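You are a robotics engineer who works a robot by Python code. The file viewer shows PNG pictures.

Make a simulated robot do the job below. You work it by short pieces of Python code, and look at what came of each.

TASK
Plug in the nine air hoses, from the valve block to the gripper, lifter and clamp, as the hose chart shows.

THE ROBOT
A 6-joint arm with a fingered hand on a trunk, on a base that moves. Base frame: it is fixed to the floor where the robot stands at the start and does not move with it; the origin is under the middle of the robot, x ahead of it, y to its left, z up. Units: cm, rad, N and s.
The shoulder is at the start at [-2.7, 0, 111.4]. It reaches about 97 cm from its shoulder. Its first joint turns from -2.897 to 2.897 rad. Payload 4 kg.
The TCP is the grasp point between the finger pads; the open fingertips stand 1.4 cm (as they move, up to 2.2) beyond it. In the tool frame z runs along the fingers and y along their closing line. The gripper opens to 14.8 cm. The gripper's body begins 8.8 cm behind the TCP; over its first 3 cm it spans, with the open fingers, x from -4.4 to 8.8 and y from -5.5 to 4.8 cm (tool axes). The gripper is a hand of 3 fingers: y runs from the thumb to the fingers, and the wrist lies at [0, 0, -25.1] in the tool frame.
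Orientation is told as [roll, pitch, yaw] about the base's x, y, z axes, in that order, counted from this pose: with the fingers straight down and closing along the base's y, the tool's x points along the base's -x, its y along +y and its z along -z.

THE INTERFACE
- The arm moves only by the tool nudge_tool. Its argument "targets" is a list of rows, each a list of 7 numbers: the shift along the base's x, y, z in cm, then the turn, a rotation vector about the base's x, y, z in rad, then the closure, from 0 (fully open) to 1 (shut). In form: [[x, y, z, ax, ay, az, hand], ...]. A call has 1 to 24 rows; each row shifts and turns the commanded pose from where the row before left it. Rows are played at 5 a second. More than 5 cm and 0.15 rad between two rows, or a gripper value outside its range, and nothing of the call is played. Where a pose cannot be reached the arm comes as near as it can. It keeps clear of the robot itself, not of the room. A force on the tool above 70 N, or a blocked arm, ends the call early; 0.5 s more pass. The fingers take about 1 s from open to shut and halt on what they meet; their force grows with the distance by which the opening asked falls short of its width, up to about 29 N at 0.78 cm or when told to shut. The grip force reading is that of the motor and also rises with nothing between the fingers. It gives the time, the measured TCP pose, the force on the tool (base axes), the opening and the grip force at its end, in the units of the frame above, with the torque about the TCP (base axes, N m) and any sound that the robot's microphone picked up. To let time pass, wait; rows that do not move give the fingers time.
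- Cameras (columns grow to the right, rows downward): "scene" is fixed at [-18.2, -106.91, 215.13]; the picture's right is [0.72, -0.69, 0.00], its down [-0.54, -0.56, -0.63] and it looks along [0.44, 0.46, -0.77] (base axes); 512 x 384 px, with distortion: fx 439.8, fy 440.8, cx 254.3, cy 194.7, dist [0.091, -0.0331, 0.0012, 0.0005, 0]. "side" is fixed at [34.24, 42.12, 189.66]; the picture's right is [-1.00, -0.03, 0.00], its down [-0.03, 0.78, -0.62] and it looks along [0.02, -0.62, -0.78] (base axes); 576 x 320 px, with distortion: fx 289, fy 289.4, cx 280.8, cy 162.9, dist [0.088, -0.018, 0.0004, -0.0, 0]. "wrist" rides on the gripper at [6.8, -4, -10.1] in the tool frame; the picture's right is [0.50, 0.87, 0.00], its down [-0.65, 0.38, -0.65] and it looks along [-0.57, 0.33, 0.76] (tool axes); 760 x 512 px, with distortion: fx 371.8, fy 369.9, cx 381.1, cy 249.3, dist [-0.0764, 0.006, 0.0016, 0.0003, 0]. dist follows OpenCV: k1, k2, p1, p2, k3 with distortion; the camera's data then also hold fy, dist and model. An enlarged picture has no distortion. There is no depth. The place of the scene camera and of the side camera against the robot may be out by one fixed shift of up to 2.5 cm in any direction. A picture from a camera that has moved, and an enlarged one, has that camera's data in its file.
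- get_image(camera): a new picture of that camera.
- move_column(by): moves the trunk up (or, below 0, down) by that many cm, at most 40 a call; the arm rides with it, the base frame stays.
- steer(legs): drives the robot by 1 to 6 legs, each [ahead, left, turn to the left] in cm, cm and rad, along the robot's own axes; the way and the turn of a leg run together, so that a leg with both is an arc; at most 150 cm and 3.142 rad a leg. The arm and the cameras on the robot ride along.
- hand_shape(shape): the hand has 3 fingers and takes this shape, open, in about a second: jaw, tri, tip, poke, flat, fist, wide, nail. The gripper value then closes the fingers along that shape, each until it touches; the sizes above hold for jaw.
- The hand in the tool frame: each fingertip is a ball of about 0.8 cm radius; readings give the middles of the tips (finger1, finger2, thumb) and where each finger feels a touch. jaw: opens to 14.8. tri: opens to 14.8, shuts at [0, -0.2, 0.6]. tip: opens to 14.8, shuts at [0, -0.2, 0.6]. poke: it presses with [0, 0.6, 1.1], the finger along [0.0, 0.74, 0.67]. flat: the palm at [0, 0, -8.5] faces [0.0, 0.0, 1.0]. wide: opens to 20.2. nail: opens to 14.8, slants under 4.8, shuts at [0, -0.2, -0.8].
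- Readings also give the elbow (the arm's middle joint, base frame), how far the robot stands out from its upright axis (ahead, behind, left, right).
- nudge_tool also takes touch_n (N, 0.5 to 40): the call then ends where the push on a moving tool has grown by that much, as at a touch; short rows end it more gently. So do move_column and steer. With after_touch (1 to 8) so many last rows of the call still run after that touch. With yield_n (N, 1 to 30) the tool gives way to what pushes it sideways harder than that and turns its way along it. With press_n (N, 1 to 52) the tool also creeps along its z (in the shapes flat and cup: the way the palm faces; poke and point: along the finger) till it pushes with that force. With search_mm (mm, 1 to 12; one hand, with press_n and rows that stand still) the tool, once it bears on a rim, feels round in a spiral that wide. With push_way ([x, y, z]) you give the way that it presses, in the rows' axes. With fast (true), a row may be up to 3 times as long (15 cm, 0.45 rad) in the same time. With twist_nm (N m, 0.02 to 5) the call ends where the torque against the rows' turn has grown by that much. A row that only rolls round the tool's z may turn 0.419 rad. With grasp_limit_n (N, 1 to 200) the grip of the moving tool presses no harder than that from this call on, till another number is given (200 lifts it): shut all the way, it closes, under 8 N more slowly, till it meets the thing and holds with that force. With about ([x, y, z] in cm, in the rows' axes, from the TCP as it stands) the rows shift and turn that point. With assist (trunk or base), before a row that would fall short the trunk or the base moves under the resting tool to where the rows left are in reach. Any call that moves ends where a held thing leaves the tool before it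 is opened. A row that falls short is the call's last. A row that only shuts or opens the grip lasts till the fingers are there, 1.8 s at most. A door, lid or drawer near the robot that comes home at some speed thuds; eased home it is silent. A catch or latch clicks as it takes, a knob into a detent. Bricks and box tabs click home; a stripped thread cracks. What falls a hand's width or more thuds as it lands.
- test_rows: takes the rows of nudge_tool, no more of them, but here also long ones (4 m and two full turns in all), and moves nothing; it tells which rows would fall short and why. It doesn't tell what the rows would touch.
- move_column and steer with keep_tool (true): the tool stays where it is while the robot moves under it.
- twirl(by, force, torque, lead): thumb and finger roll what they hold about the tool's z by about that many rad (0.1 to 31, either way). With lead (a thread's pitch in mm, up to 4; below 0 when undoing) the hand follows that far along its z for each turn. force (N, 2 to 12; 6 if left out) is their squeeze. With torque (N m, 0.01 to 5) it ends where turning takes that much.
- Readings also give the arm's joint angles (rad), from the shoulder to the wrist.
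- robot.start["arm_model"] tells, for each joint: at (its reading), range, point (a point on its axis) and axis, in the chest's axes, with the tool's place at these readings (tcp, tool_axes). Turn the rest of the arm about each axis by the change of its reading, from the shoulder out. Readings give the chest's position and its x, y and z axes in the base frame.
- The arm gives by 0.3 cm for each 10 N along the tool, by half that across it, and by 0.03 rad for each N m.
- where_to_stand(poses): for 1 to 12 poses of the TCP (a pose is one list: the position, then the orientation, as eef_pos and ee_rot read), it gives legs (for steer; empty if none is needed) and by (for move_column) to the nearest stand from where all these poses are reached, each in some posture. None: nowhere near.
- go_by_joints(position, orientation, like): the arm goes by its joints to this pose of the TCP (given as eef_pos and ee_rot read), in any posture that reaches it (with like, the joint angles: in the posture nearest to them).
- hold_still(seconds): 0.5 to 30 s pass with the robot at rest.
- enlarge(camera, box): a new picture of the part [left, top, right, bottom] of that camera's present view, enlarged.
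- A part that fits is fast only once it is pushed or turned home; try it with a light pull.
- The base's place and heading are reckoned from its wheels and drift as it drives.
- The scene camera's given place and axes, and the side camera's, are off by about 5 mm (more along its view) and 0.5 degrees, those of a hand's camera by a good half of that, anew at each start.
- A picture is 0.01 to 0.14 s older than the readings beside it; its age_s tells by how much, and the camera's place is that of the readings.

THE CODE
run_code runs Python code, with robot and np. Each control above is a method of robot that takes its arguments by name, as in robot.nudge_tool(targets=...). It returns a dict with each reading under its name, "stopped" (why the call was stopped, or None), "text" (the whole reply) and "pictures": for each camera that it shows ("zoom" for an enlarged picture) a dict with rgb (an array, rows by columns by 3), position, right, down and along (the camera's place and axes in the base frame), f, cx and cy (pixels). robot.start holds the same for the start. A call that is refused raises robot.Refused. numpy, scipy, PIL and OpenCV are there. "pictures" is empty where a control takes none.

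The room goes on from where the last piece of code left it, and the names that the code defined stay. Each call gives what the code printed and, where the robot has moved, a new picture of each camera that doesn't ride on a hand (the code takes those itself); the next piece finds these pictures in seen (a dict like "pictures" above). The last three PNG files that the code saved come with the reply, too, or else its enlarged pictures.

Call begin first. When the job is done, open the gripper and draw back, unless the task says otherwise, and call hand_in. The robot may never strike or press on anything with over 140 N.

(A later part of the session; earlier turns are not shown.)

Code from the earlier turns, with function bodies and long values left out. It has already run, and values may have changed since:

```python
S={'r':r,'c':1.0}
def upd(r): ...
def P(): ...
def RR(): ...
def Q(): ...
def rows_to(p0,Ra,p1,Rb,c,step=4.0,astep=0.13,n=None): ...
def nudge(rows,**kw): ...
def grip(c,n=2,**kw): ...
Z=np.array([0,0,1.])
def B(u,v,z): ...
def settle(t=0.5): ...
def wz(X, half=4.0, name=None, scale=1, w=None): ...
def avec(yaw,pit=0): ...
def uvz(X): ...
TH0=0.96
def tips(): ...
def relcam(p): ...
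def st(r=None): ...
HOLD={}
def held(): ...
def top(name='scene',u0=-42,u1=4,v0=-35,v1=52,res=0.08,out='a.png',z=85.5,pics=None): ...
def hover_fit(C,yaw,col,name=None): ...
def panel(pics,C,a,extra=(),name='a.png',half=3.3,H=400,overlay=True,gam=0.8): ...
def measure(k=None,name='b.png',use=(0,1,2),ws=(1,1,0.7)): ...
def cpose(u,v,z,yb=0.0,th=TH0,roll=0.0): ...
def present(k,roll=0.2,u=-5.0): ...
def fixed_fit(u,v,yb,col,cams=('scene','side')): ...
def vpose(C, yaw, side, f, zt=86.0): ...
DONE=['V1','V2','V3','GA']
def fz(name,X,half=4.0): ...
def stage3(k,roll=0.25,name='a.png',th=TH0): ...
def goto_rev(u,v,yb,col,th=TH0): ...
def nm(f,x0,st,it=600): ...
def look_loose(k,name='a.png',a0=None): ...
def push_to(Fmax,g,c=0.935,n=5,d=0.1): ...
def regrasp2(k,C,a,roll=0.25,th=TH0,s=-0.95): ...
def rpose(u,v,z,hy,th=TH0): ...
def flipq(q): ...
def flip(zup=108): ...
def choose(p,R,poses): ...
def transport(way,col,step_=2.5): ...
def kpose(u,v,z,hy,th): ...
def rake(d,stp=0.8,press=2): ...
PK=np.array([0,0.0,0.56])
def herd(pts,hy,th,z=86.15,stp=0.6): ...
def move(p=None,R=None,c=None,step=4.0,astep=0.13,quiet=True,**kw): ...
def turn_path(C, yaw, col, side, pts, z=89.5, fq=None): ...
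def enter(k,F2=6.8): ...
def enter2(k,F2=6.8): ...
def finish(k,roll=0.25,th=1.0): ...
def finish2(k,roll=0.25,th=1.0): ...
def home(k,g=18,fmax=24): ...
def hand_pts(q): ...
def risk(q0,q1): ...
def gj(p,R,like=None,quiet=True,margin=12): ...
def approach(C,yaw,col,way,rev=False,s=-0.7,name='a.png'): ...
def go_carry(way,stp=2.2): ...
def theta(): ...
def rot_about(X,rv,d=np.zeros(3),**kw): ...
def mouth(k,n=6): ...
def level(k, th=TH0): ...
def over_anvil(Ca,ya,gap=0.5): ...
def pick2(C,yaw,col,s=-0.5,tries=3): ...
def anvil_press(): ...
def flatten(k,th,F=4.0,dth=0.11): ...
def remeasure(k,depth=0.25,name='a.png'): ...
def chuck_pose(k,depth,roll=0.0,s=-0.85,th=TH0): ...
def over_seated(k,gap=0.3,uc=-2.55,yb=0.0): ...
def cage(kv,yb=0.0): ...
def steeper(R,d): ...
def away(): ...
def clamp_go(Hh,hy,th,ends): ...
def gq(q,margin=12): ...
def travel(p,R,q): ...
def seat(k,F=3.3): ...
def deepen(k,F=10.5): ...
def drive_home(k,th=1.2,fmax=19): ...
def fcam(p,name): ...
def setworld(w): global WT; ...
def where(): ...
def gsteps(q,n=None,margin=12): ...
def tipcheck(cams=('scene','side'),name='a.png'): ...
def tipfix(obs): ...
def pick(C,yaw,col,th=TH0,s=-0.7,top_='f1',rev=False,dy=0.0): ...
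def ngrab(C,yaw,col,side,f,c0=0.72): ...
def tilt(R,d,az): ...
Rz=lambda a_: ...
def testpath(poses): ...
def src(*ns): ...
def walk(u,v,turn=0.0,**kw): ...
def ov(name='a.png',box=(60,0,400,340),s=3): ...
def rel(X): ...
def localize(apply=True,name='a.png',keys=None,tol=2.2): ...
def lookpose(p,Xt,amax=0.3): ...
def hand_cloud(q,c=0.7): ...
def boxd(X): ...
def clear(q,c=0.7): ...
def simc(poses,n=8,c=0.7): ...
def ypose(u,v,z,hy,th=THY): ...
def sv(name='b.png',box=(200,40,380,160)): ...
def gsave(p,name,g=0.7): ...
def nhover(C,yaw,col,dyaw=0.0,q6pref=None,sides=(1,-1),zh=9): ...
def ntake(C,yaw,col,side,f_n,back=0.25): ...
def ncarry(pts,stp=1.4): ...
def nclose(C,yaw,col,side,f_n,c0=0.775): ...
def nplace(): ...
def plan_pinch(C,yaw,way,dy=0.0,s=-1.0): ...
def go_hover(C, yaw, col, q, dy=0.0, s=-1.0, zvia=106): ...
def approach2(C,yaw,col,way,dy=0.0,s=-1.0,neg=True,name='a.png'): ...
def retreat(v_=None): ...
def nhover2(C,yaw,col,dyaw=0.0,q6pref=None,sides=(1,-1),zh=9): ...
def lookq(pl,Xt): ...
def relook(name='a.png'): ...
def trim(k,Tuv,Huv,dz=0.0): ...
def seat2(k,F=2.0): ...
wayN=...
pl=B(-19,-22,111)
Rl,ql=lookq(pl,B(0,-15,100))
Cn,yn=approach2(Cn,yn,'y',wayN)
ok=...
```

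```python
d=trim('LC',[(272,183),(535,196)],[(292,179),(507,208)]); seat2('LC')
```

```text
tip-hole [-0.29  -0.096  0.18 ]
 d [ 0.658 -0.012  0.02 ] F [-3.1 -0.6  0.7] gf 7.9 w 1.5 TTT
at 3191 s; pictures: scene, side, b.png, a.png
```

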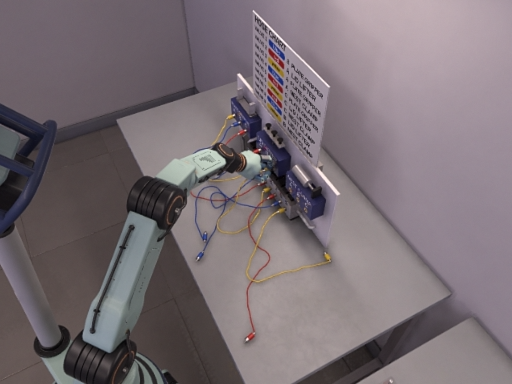

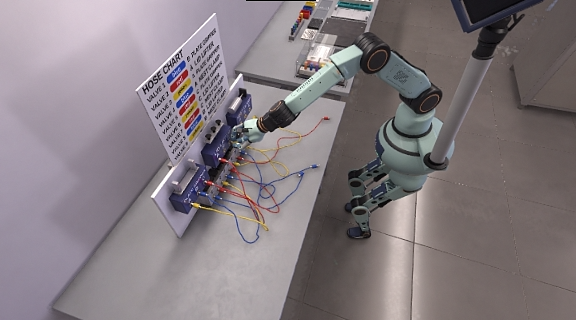

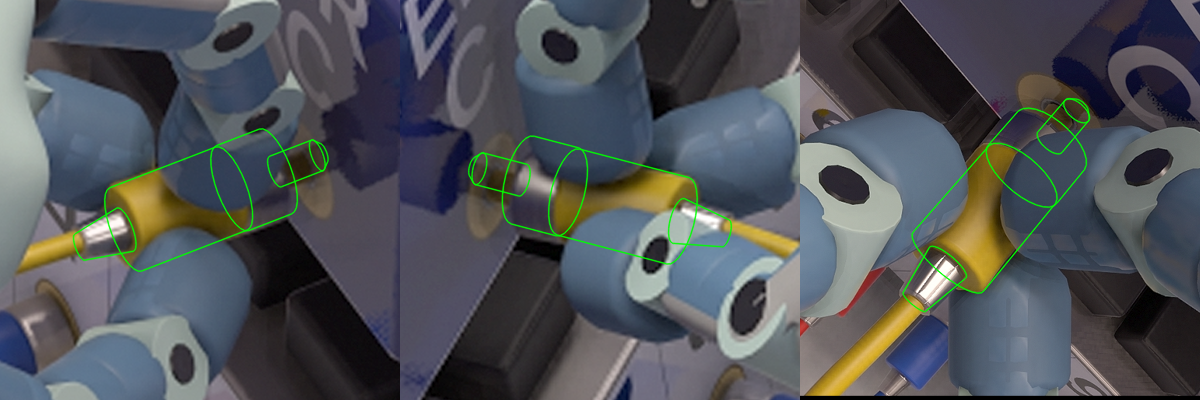

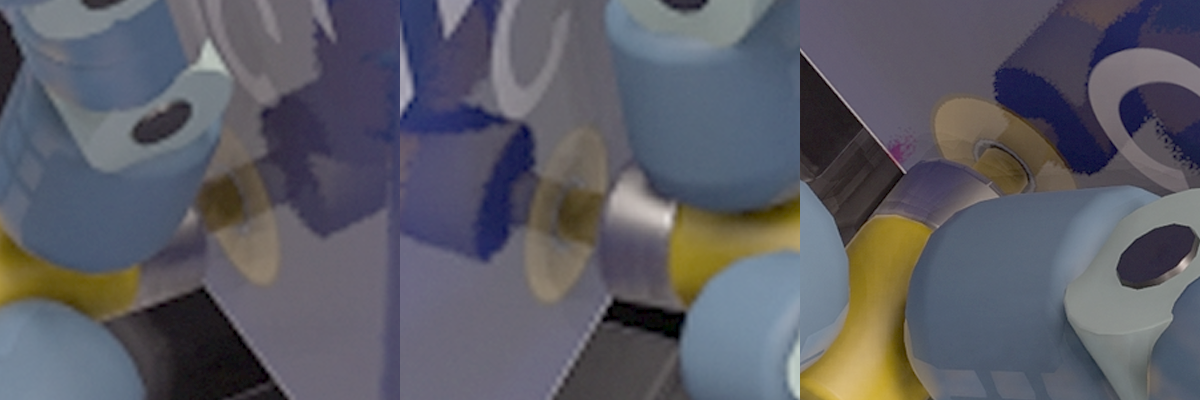

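```python
ok=drive_home('LC',th=1.2,fmax=18); print(ok, DONE)
if ok: retreat(-50); settle(); top('side',-42,8,-60,30,0.075,'a.png')
```

```text
th 0.95 0 d [ 0.635  0.034 -0.07 ] F [-1.7 -0.3 -0.8] gf 5.8 w 1.46 TTT  
th 1.05 5 d [ 0.358 -0.2   -0.03 ] F [-1.3 -0.1 -0.3] gf 3.6 w 1.5 -TT  
th 1.16 5 d [ 0.459  0.14  -0.06 ] F [-3.9 -0.8 -0.7] gf 8.1 w 1.49 TTT  
th 1.20 -3 d [ 0.432  0.091 -0.1  ] F [-3.2 -0.5 -0.8] gf 8.0 w 1.56 TTT  
 d [ 0.467  0.111 -0.09 ] F [-4.2 -0.4 -1. ] gf 12.1 w 1.41 TTT  
 d [ 0.622  0.041 -0.06 ] F [-5.6 -0.7 -1.1] gf 16.1 w 1.48 TTT  
 d [ 0.709  0.065 -0.04 ] F [-7.7 -0.8 -0.6] gf 15.5 w 1.48 TTT  
 d [ 0.76   0.069 -0.01 ] F [-8.7 -1.2 -0.2] gf 16.2 w 1.39 TTT  
 d [ 0.785 -0.132 -0.01 ] F [-10.7  -1.3   0.2] gf 15.8 w 1.43 TTT  
 d [ 1.07  -0.145 -0.05 ] F [-9.9 -1.1 -0.5] gf 16.3 w 1.45 TTT  snap
 d [ 1.198 -0.046 -0.07 ] F [-9.5 -1.1 -0.4] gf 16.1 w 1.43 TTT  
 d [ 1.259 -0.081 -0.11 ] F [-12.2  -0.4   0.6] gf 15.6 w 1.54 TTT  
pull test d [ 1.179 -0.166 -0.19 ] F [ 4.1  0.6 -1.1] gf 16.2 w 1.41 TTT  
 d [-0.123 -0.118  0.22 ] F [0.6 1.1 0.4] gf 0.1 w 2.58   
 d [-2.591 -0.243  4.2  ] F [-0.3  0.2  0.7] gf 0.0 w 3.07   
True ['V1', 'V2', 'V3', 'V4', 'V5', 'V6', 'LA', 'GA', 'GB', 'GC', 'V7', 'V8', 'V9', 'LC']
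SHORT [-22.921 -45.286 113.92 ] [-24. -50. 114.] t: 3214.2 | eef_pos: [25.42, -69.25, 113.92] | ee_rot: [0.356, 0.839, -2.797] | force: [0.4, 0.0, -0.8] | moment: [0.01, -0.01, -0.03] | gripper_width: 5.63 | finger_force: 0.2 | shape: tip | fingertips: [[3.08, 1.83
at 3215 s; pictures: scene, side, c.png, a.png
```

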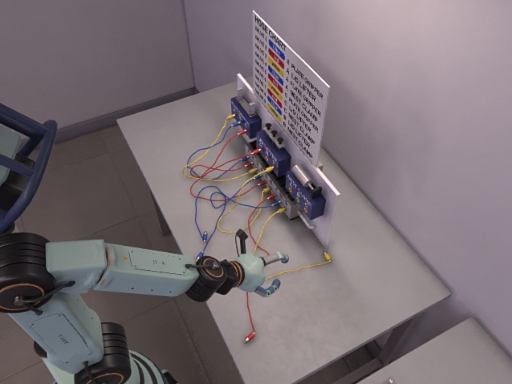

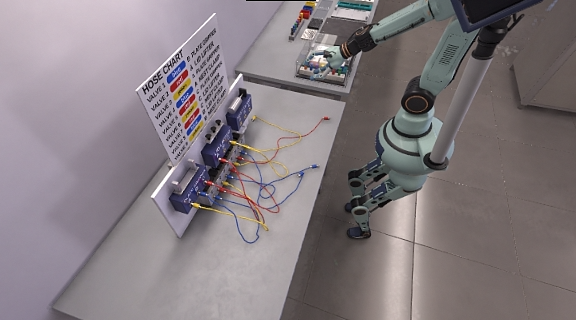

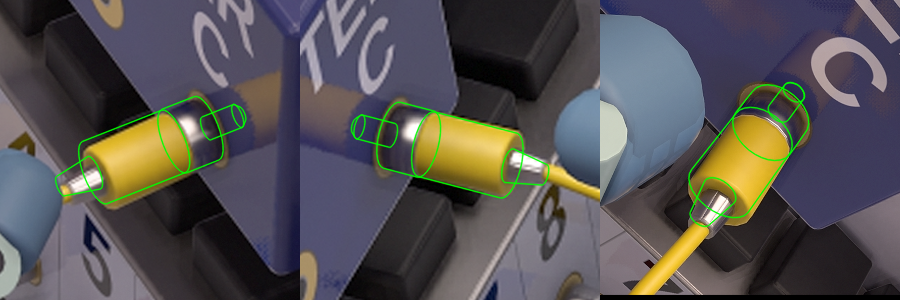

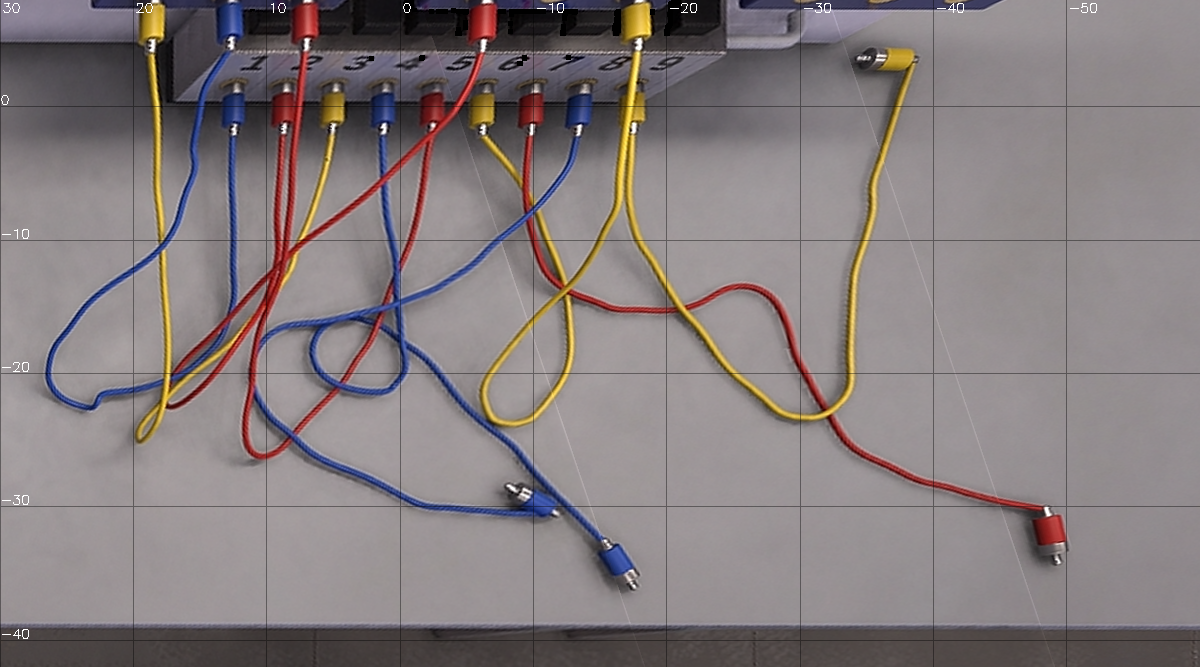

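```python
import types
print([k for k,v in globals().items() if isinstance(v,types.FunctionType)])
print(DONE)
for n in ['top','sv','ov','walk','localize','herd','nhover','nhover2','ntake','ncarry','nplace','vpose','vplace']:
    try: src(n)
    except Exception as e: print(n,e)
top('side',-45,10,-60,30,0.1,'a.png')
```

```text
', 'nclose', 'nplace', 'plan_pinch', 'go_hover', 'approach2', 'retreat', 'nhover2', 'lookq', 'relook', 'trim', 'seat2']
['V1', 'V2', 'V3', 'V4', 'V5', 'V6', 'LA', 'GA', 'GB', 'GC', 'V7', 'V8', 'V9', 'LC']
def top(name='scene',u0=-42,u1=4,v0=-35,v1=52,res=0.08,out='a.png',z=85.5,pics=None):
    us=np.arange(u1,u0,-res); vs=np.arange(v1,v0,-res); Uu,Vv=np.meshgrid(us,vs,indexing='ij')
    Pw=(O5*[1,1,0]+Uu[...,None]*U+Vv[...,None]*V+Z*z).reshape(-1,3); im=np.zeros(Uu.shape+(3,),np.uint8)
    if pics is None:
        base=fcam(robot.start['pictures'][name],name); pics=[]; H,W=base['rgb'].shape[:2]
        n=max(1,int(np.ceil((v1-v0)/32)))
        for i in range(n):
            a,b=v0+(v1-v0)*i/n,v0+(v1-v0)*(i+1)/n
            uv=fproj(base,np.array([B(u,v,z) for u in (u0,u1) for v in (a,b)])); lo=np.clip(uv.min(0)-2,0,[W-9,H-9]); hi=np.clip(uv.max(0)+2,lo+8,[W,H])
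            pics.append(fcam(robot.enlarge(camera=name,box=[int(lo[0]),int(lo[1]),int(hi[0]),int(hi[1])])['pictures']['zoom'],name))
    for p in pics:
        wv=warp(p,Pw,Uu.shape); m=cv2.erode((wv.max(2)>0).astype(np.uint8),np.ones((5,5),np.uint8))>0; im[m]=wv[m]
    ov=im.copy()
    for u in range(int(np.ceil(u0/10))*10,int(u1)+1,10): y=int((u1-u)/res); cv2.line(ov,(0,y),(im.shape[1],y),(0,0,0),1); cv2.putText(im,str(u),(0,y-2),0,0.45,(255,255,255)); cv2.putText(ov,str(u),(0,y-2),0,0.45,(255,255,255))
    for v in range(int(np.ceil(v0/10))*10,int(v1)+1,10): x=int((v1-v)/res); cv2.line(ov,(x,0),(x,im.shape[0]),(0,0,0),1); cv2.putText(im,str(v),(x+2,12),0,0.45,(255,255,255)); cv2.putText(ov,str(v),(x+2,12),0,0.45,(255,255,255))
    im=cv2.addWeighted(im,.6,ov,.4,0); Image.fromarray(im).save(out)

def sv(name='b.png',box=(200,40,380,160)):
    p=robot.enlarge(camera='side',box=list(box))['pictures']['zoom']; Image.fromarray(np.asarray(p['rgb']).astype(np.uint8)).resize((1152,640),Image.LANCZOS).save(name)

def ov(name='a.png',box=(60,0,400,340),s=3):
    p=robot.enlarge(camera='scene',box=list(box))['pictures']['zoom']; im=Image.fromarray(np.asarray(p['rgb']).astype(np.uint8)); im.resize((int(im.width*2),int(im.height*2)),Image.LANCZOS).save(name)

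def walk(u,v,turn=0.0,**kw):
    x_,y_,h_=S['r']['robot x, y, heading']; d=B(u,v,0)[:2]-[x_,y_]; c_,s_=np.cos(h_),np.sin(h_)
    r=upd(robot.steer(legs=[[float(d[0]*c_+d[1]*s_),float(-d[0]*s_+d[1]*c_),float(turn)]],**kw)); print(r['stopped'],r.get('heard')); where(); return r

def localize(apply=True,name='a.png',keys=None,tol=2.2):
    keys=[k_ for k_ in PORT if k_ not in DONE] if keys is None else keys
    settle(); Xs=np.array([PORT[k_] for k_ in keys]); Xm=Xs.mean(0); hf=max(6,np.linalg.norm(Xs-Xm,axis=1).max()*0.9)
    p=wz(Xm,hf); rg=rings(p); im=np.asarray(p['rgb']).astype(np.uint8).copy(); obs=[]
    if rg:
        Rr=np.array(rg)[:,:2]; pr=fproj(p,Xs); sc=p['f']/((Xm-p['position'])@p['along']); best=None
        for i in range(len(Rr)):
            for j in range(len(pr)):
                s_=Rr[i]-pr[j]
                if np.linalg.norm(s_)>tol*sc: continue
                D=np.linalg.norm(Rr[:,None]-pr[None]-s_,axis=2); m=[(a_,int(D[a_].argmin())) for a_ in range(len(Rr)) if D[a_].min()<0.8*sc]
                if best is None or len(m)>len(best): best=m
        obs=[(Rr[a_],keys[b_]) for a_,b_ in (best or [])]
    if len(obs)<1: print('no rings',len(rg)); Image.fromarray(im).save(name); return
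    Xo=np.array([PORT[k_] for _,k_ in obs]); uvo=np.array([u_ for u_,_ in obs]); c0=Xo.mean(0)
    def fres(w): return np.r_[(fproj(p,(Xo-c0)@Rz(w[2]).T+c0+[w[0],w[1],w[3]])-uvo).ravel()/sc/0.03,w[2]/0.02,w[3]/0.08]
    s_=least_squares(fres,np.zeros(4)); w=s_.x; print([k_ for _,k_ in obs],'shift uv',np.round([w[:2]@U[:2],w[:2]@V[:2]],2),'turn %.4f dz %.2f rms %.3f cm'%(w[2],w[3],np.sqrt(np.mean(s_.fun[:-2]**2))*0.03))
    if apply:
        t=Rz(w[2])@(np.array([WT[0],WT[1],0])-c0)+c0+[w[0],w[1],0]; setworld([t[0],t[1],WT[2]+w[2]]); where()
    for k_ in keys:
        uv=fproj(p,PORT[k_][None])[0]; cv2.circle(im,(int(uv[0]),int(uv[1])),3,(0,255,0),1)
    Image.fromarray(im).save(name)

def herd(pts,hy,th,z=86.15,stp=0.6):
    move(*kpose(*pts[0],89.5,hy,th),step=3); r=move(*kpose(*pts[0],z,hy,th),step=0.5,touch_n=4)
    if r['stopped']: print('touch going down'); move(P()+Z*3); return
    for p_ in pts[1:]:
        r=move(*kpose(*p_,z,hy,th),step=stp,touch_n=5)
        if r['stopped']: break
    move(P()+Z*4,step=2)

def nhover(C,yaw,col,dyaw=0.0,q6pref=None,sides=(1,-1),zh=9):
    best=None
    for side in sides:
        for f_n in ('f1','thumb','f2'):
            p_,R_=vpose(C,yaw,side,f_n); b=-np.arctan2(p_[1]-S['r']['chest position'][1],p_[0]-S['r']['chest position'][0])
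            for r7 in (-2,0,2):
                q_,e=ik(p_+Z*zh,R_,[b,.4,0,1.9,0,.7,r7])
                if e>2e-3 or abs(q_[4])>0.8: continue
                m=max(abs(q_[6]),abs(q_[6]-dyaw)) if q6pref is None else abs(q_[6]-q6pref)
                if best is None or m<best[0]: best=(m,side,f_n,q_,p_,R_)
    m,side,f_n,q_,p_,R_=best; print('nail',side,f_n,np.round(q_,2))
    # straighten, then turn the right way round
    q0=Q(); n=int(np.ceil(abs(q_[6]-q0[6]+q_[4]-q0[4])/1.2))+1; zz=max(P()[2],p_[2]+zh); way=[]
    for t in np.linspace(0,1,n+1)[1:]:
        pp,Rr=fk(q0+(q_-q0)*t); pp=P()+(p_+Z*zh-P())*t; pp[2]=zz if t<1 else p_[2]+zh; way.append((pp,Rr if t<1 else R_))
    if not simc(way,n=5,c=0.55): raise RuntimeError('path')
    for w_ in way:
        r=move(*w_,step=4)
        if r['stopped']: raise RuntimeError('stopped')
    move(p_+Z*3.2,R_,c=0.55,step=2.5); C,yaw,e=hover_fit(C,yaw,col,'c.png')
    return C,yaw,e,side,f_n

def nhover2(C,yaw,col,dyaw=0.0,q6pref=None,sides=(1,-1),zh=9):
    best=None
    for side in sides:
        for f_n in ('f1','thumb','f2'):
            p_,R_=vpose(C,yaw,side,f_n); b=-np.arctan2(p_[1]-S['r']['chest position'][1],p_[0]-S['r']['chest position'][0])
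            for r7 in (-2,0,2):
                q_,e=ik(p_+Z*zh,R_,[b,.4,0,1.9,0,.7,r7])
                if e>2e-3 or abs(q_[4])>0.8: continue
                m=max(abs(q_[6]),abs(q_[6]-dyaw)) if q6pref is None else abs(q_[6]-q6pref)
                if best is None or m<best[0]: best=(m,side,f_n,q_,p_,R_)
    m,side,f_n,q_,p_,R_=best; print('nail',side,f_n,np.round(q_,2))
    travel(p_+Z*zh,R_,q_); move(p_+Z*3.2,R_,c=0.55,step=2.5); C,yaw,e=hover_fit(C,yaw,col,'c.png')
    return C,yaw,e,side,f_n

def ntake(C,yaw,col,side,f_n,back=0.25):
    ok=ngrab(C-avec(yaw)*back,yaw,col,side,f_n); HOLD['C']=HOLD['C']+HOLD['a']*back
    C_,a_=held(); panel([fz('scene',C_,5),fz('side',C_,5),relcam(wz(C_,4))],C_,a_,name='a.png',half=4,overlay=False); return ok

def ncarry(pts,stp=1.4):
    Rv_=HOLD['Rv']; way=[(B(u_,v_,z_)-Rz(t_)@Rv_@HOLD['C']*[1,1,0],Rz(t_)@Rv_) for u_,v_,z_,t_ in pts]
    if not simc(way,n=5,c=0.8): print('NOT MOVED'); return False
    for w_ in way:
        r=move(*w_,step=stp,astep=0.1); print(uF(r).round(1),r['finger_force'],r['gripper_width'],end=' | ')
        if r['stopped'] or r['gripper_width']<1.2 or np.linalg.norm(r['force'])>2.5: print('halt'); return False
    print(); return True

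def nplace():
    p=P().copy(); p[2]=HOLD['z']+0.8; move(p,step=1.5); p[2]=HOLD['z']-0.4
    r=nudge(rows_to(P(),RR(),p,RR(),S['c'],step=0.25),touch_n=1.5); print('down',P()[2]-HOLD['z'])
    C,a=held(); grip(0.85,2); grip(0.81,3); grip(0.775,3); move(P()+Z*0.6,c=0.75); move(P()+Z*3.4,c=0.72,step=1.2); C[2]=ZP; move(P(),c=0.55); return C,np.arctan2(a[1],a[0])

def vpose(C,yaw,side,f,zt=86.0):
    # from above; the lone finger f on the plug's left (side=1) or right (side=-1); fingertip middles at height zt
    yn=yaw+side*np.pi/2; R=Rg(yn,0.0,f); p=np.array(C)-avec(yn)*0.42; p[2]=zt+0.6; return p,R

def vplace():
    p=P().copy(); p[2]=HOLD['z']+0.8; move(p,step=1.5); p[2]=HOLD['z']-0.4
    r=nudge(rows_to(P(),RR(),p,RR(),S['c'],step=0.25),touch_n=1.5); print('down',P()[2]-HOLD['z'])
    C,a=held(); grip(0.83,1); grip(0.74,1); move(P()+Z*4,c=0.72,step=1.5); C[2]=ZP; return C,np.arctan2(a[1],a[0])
at 3215 s; pictures: a.png
```

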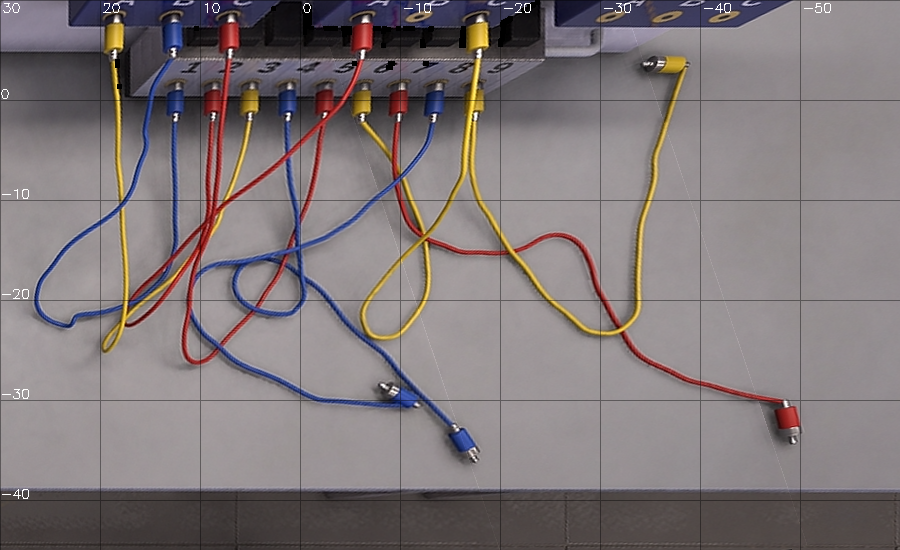

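```python
print(uvz(P()),Q())
walk(-65,-12)
pl=B(-19,-20,111); Rl,ql=lookq(pl,B(0,-14,97)); travel(pl,Rl,ql); grip(0.15,1); localize(name='c.png')
top('side',-42,-10,-35,15,0.05,'a.png')
```

```text
[-22.937 -45.27  113.91 ] [ 0.415 -0.309  0.     2.44  -1.593 -0.267  2.719]
None None
robot u -64.4 v -12.9 heading_b 0.259 [44.7, 28.5, 36.1, 26.0]
SHORT [-22.381 -13.483 114.   ] [-24.    -13.337 114.   ] t: 3218.3 | eef_pos: [34.58, -38.79, 114.0] | ee_rot: [0.318, 0.792, -2.829] | force: [0.7, 0.5, -0.1] | moment: [0.01, -0.03, -0.02] | gripper_width: 5.63 | finger_force: 0.0 | shape: tip | fingertips: [[3.08, 1.83,
two-step risk 18.3
['LB', 'NA', 'NB', 'NC'] shift uv [0.03 0.54] turn 0.0021 dz 0.06 rms 0.009 cm
robot u -64.4 v -13.3 heading_b 0.257 [50.5, 28.5, 36.0, 26.7]
at 3232 s; pictures: scene, side, c.png, a.png
```

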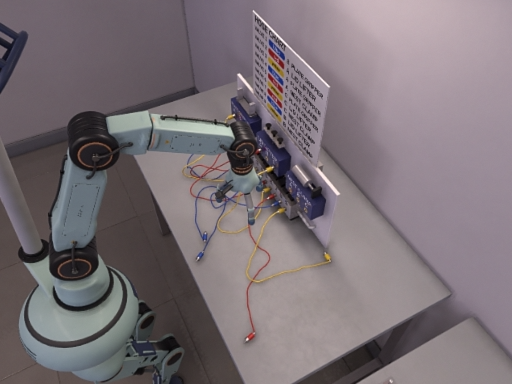

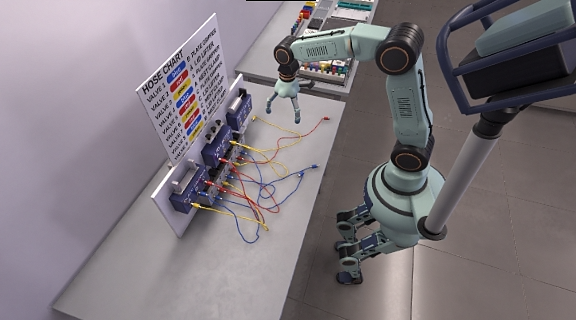

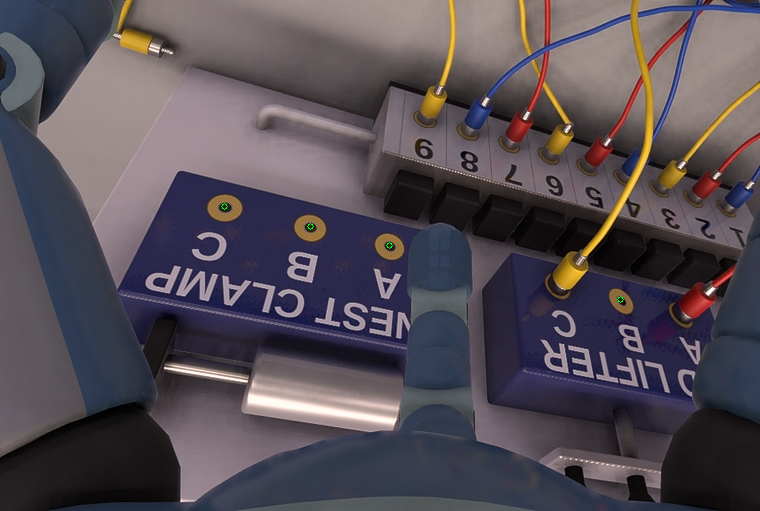

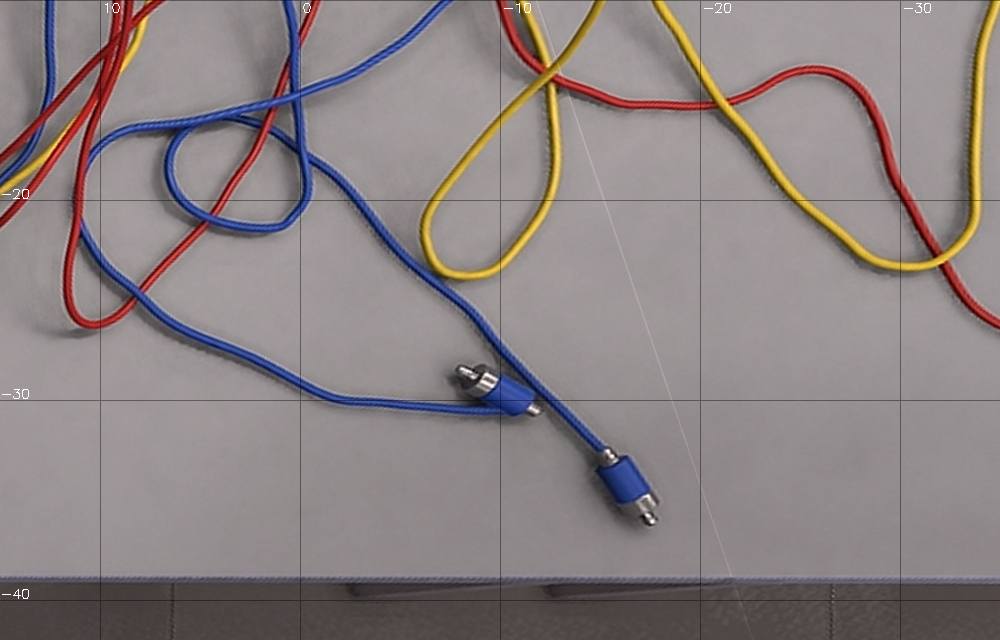

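```python
grip(0.55,1); walk(-71,-13)
upd(robot.hand_shape(shape='nail')); S['c']=0.0; grip(0.55,1)
Cn,yn=fixed_fit(-34.3,-16.2,-2.6,'blue',cams=('side',))
Cn,yn,e,side,f_n=nhover(Cn,yn,'blue',dyaw=0.9)
```

```text
None None
robot u -70.9 v -13.4 heading_b 0.266 [49.5, 28.5, 36.0, 26.1]
Traceback (most recent call last):
  File "code52", line 3, in fixed_fit
    C=B(u,v,ZP); pics=[fz(c,C,5) for c in cams]; C,yaw,e=fit_table(pics,C,YB+yb,col); print('fixed fit',uvz(C),'yaw_b %.2f err %.2f'%(yaw-YB,e)); return C,yaw
                                                         ~~~~~~~~~^^^^^^^^^^^^^^^^^^
  File "code17", line 72, in fit_table
    prs=[prep(p,np.array([x[0],x[1],z]),avec(x[2]),col) for p in ps]
         ~~~~^^^^^^^^^^^^^^^^^^^^^^^^^^^^^^^^^^^^^^^^^^
  File "code17", line 38, in prep
    m,fing=cmask(p['rgb'],col); hl=hulls(p,C,a); d=(C-p['position'])@p['along']; pc=p['f']/d
           ~~~~~^^^^^^^^^^^^^^
  File "code21", line 8, in cmask
    fing=(((H>=97)&(H<=113)&(Sa>45))|((H>=35)&(H<97)&(Sa>12)))&~m
                                                                ^
UnboundLocalError: cannot access local variable 'm' where it is not associated with a value
at 3239 s; pictures: scene, side, 3893_zoom.png
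```

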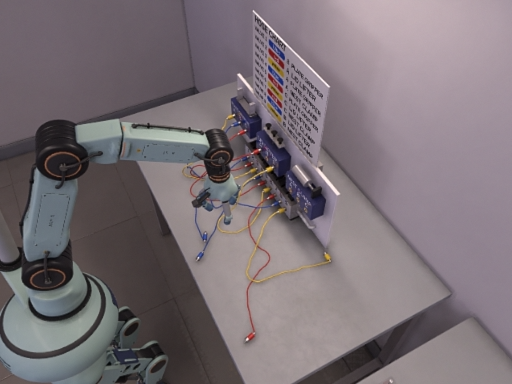

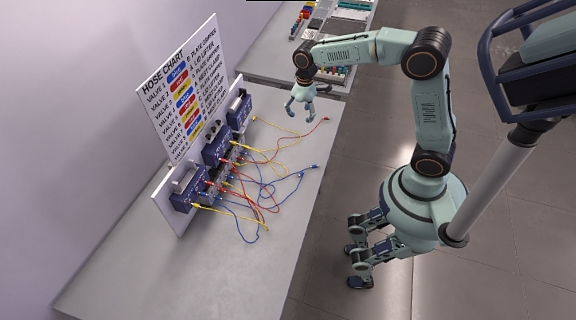

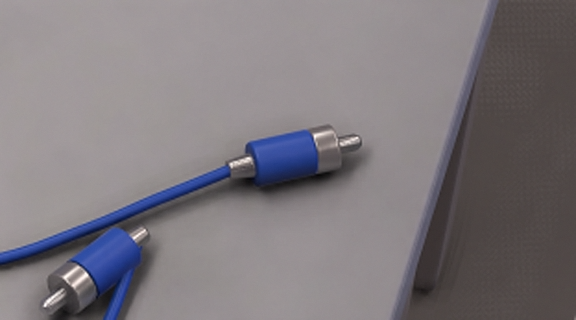

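```python
Cn,yn=fixed_fit(-34.3,-16.2,-2.6,'b',cams=('side',))
Cn,yn,e,side,f_n=nhover(Cn,yn,'b',dyaw=0.9)
```

```text
fixed fit [-34.339 -16.198  85.63 ] yaw_b -2.55 err 0.07
nail -1 thumb [0.35 0.19 0.   2.15 0.08 0.66 0.84]
[ 0.42  0.12  0.    1.73  0.06  1.16 -1.  ] err 0.000 dq 0.12 clear [19.2 25.7]
[ 0.4   0.07  0.    1.8   0.06  1.14 -0.38] err 0.000 dq 0.12 clear [21.5 27.8]
[0.39 0.01 0.   1.87 0.06 1.13 0.23] err 0.000 dq 0.12 clear [26.1 29.9]
[0.35 0.19 0.   2.15 0.08 0.66 0.84] err 0.000 dq 0.12 clear [26.2 29.7]
plug uvz [-34.405 -16.248  85.63 ] yaw_b -2.55 err 0.042
at 3246 s; pictures: scene, side, c.png
```

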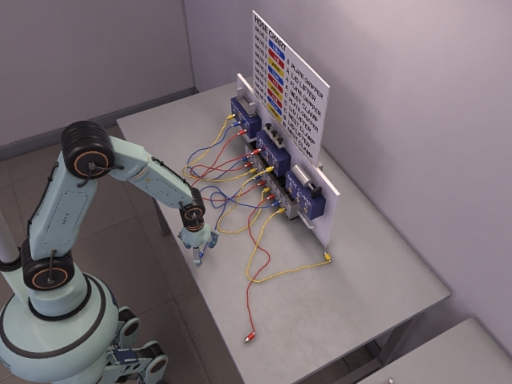

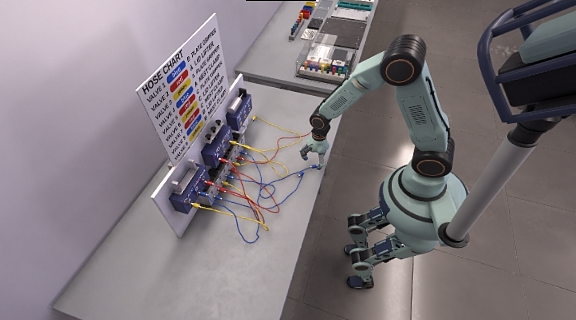

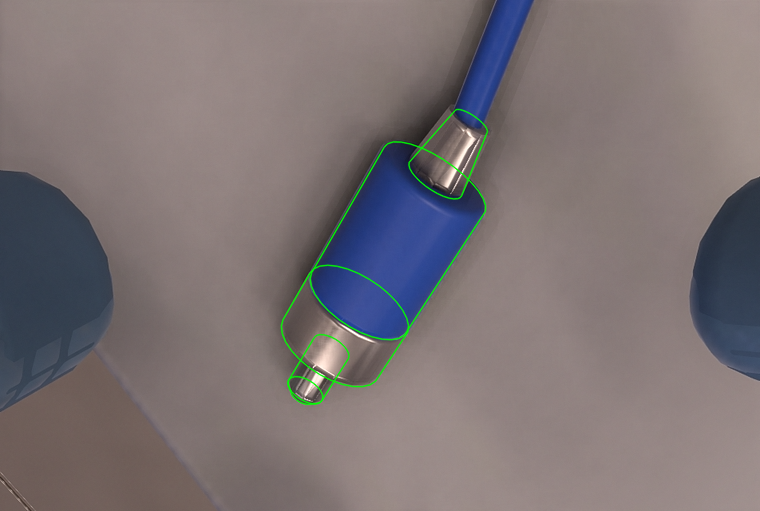

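```python
ok=ntake(Cn,yn,'b',side,f_n); HOLD['Rv']=RR().copy(); print(ok)
if ok and S['r']['gripper_width']>1.2:
    ncarry([(-32.5,-19.5,88.0,0.4),(-29.5,-23,88.0,0.9),(-28,-24.5,87.5,1.2)])
top('side',-42,-10,-35,15,0.05,'b.png')
```

```text
touch [85.856 85.801 85.723] [None, [-2.03, 1.32, 0.0], None]
pos=[22.8, -37.82, 84.98] F=[-0.02, -0.28, 3.42] w=1.9 gf=4.8 tips=[[1.27, 0.81, -0.77], [-1.3, 0.8, -0.75], [-0.06, -1.85, -0.84]] touch=[[1.07, 0.52, -0.44], [-1.36, 0.47, -0.4], [0.03, -1.51, -0.59]]
[85.75  85.728 85.822]
pos=[22.97, -37.91, 87.37] F=[-0.21, -0.31, -0.09] w=1.85 gf=3.8 tips=[[1.33, 0.74, -0.94], [-1.26, 0.75, -0.88], [-0.06, -1.85, -0.84]] touch=[[0.94, 0.26, -0.89], [-1.19, 0.03, -0.9], [-0.01, -1.35, -0.85]]
True
[0.4  0.4  0.   2.11 0.12 0.5  0.34] err 0.000 dq 0.10 clear [26.5 26.6]
[ 0.47  0.46  0.    1.99  0.12  0.56 -0.22] err 0.000 dq 0.11 clear [24.  23.8]
[ 0.49  0.5   0.    1.93  0.12  0.58 -0.54] err 0.000 dq 0.06 clear [22.7 22.4]
[ 0.1 -0.3  0.3] 4.0 1.87 | [ 0.9  0.6 -0.2] 3.7 1.87 | [ 0.3  0.6 -0.4] 2.8 1.87 |
at 3258 s; pictures: scene, side, a.png, b.png
```

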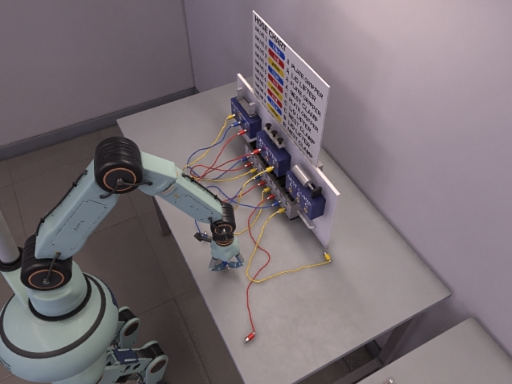

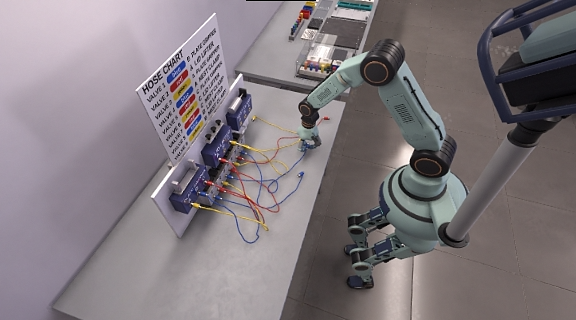

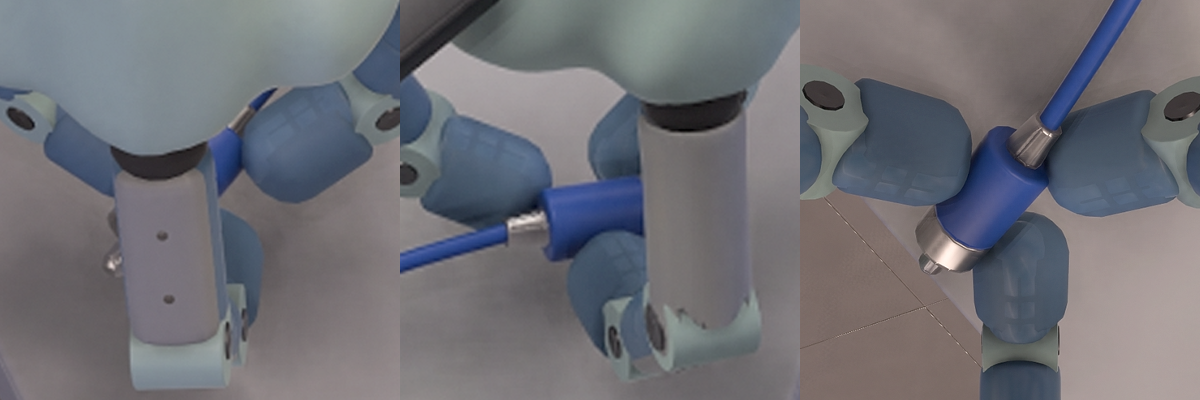

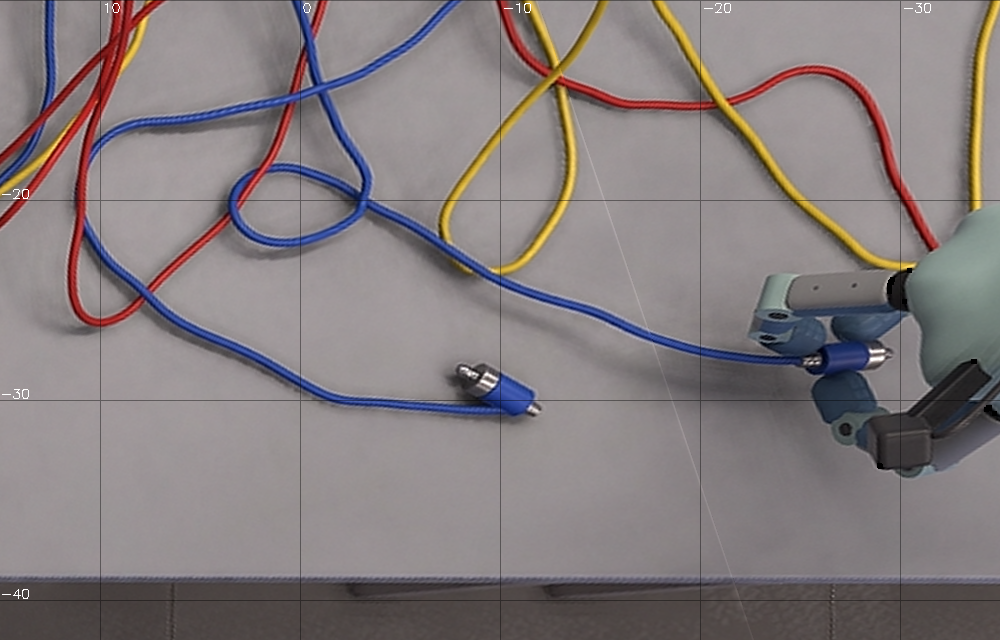

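```python
CB2,yB2=nplace(); CB2,yB2,e=hover_fit(CB2,yB2,'b','c.png')
move(P()+Z*6,step=3)
top('side',-42,-10,-35,15,0.05,'b.png')
```

```text
down -0.12000000000000455
plug uvz [-28.438 -24.601  85.63 ] yaw_b -1.69 err 0.045
at 3267 s; pictures: scene, side, c.png, b.png
```

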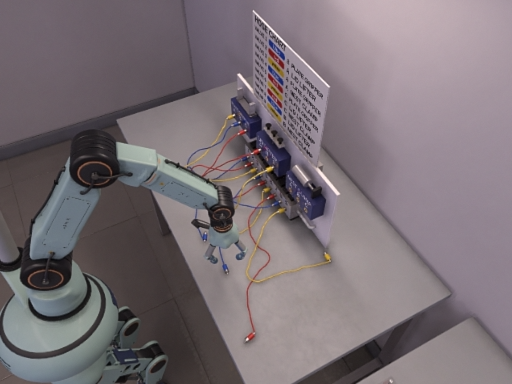

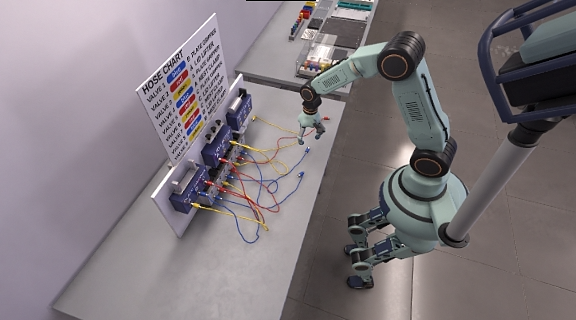

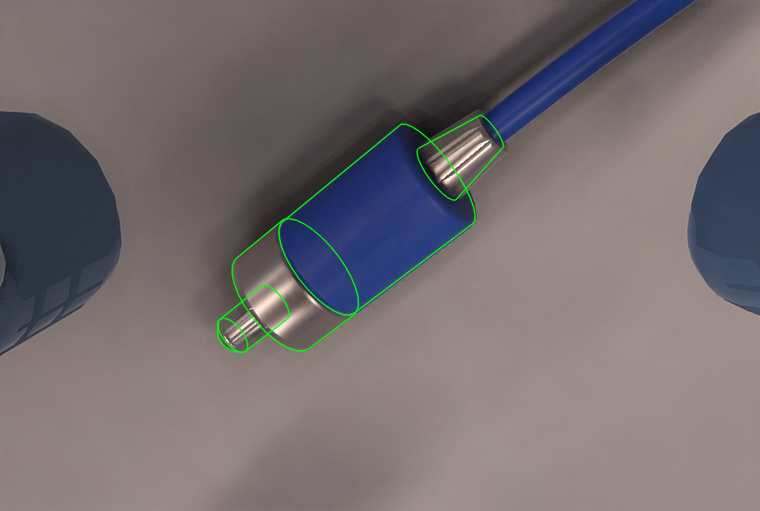

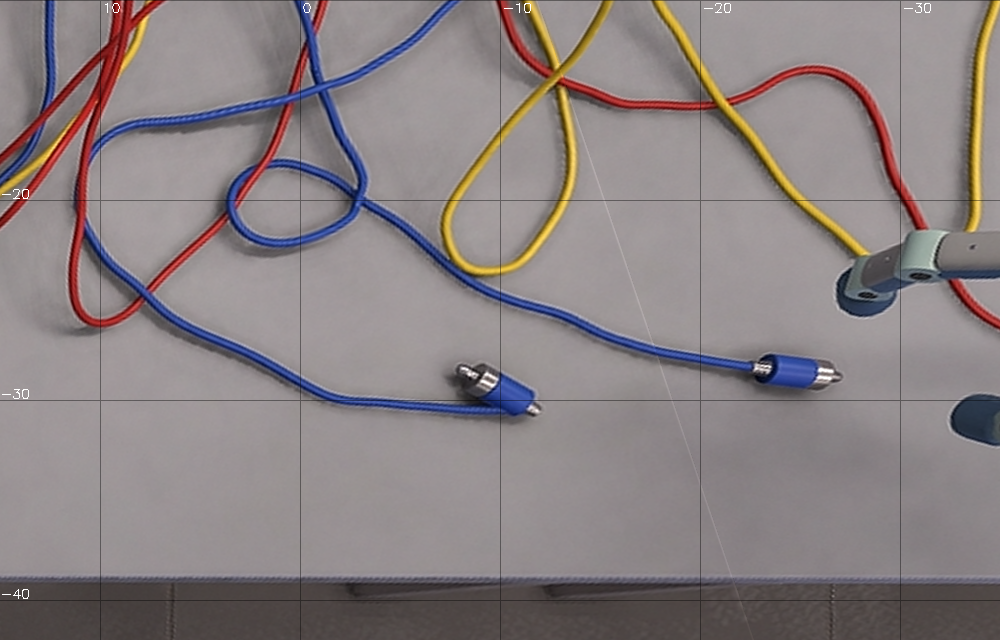

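```python
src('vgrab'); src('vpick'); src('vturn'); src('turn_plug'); print(Q(), TH0, PK)
```

```text
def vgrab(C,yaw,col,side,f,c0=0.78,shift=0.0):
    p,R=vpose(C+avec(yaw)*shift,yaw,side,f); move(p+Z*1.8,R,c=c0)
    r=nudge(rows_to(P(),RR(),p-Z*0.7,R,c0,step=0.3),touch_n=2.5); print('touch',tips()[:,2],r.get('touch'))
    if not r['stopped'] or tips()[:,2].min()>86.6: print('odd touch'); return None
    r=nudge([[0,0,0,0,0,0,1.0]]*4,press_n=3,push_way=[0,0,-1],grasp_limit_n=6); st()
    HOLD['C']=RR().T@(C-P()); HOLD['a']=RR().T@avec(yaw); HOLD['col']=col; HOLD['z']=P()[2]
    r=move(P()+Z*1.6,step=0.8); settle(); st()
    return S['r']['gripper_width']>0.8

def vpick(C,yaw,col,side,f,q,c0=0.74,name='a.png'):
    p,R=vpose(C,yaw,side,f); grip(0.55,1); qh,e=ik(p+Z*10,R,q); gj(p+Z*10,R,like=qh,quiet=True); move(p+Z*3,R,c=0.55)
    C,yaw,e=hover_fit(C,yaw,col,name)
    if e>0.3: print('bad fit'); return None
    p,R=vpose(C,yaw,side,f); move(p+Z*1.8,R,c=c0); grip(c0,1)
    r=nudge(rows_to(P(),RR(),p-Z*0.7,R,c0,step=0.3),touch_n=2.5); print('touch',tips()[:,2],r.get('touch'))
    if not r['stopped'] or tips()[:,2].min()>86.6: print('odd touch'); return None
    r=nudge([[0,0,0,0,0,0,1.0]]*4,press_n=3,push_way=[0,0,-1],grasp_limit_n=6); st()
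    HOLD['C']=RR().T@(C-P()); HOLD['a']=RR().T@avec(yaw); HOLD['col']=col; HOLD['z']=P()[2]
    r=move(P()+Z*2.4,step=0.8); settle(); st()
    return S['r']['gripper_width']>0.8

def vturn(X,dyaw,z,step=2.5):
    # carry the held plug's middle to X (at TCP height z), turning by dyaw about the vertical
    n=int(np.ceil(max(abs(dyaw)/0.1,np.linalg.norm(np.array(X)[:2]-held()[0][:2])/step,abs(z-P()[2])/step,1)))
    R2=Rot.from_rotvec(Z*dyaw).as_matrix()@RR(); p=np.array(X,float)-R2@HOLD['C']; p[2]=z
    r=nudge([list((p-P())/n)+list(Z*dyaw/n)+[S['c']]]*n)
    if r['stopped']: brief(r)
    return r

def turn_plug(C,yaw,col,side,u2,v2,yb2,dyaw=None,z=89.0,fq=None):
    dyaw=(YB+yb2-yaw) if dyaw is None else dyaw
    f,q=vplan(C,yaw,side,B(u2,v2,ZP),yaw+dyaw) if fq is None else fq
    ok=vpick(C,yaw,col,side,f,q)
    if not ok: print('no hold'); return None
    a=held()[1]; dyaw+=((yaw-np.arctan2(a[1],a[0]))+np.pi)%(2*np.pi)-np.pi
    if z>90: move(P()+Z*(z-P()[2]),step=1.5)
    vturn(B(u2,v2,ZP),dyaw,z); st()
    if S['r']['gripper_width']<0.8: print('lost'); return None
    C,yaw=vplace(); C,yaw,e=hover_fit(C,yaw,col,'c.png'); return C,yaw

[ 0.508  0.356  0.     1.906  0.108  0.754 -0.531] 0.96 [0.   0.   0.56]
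at 3267 s; pictures: none, as the robot has not moved
```

```python
upd(robot.hand_shape(shape='tip')); S['c']=0.0; grip(0.55,1)
Cn,yn=fixed_fit(-29.7,-10.2,1.0,'b',cams=('side',))
Cn,yn,e,side,f_n=nhover(Cn,yn,'b',dyaw=-2.2)
```

```text
fixed fit [-29.527  -9.706  85.63 ] yaw_b 1.05 err 0.13
nail 1 f1 [ 0.19  0.29  0.    1.98  0.04  0.73 -1.52]
[ 0.35  0.31  0.    1.96  0.07  0.75 -1.03] err 0.000 dq 0.10 clear [21.3 23.7]
[ 0.19  0.29  0.    1.98  0.04  0.73 -1.52] err 0.000 dq 0.10 clear [21.4 24.4]
plug uvz [-29.484  -9.668  85.63 ] yaw_b 1.06 err 0.124
at 3276 s; pictures: scene, side, c.png
```

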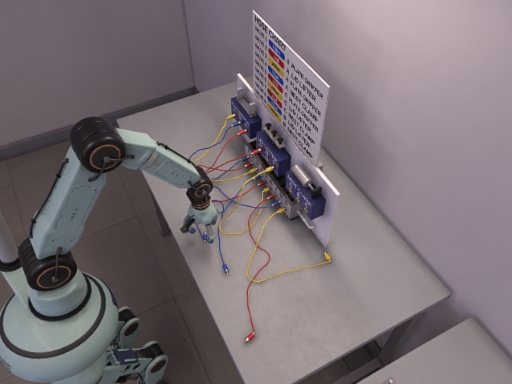

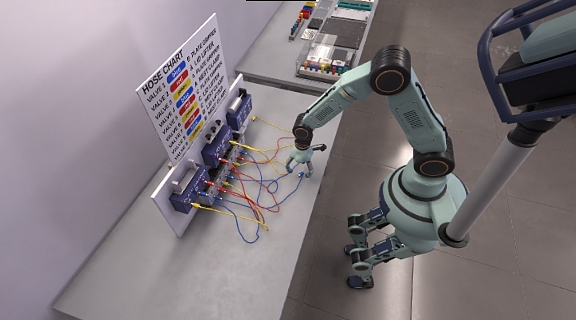

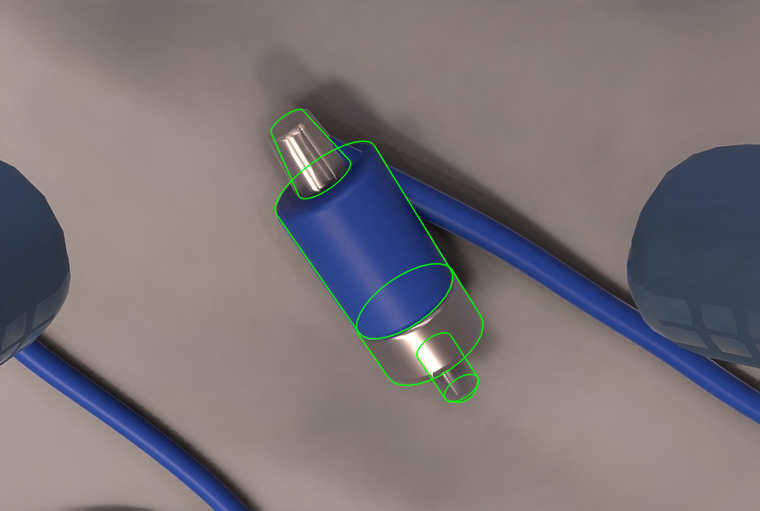

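```python
def tgrab(C,yaw,col,side,f_,c0=0.77,zt=86.1,sh=0.0):
    p,R=vpose(C+avec(yaw)*sh,yaw,side,f_,zt=zt); move(p+Z*1.6,R,c=c0); grip(c0,1)
    r=nudge(rows_to(P(),RR(),p,R,c0,step=0.4),touch_n=2.5); print(r['stopped'],tips()[:,2])
    r=nudge([[0,0,0,0,0,0,1.0]]*3,grasp_limit_n=5); st()
    HOLD['C']=RR().T@(C-P()); HOLD['a']=RR().T@avec(yaw); HOLD['col']=col; HOLD['z']=P()[2]
    return S['r']['gripper_width']>1.0
ok=tgrab(Cn,yn,'b',side,f_n)
if ok:
    move(P()+Z*0.6,step=0.3); settle(); st()
    C_,a_=held(); panel([fz('scene',C_,5),fz('side',C_,5),relcam(wz(C_,4))],C_,a_,name='a.png',half=4,overlay=False)
```

```text
None [86.024 86.174 86.112]
pos=[29.13, -32.86, 86.68] F=[-0.21, 0.02, 0.32] w=2.09 gf=3.5 tips=[[1.4, 0.96, 0.62], [-1.45, 0.72, 0.39], [-0.05, -1.72, 0.44]] touch=[[0.74, 0.63, 0.63], [-0.9, 0.85, 0.42], [0.2, -1.22, 0.77]]
pos=[29.08, -32.82, 87.15] F=[-0.2, 0.03, -0.27] w=2.17 gf=3.7 tips=[[1.4, 0.96, 0.62], [-1.42, 0.76, 0.39], [-0.05, -1.72, 0.44]] touch=[[0.82, 0.61, 0.64], [-0.92, 0.93, 0.51], [0.17, -1.17, 0.63]]
at 3281 s; pictures: scene, side, a.png
```

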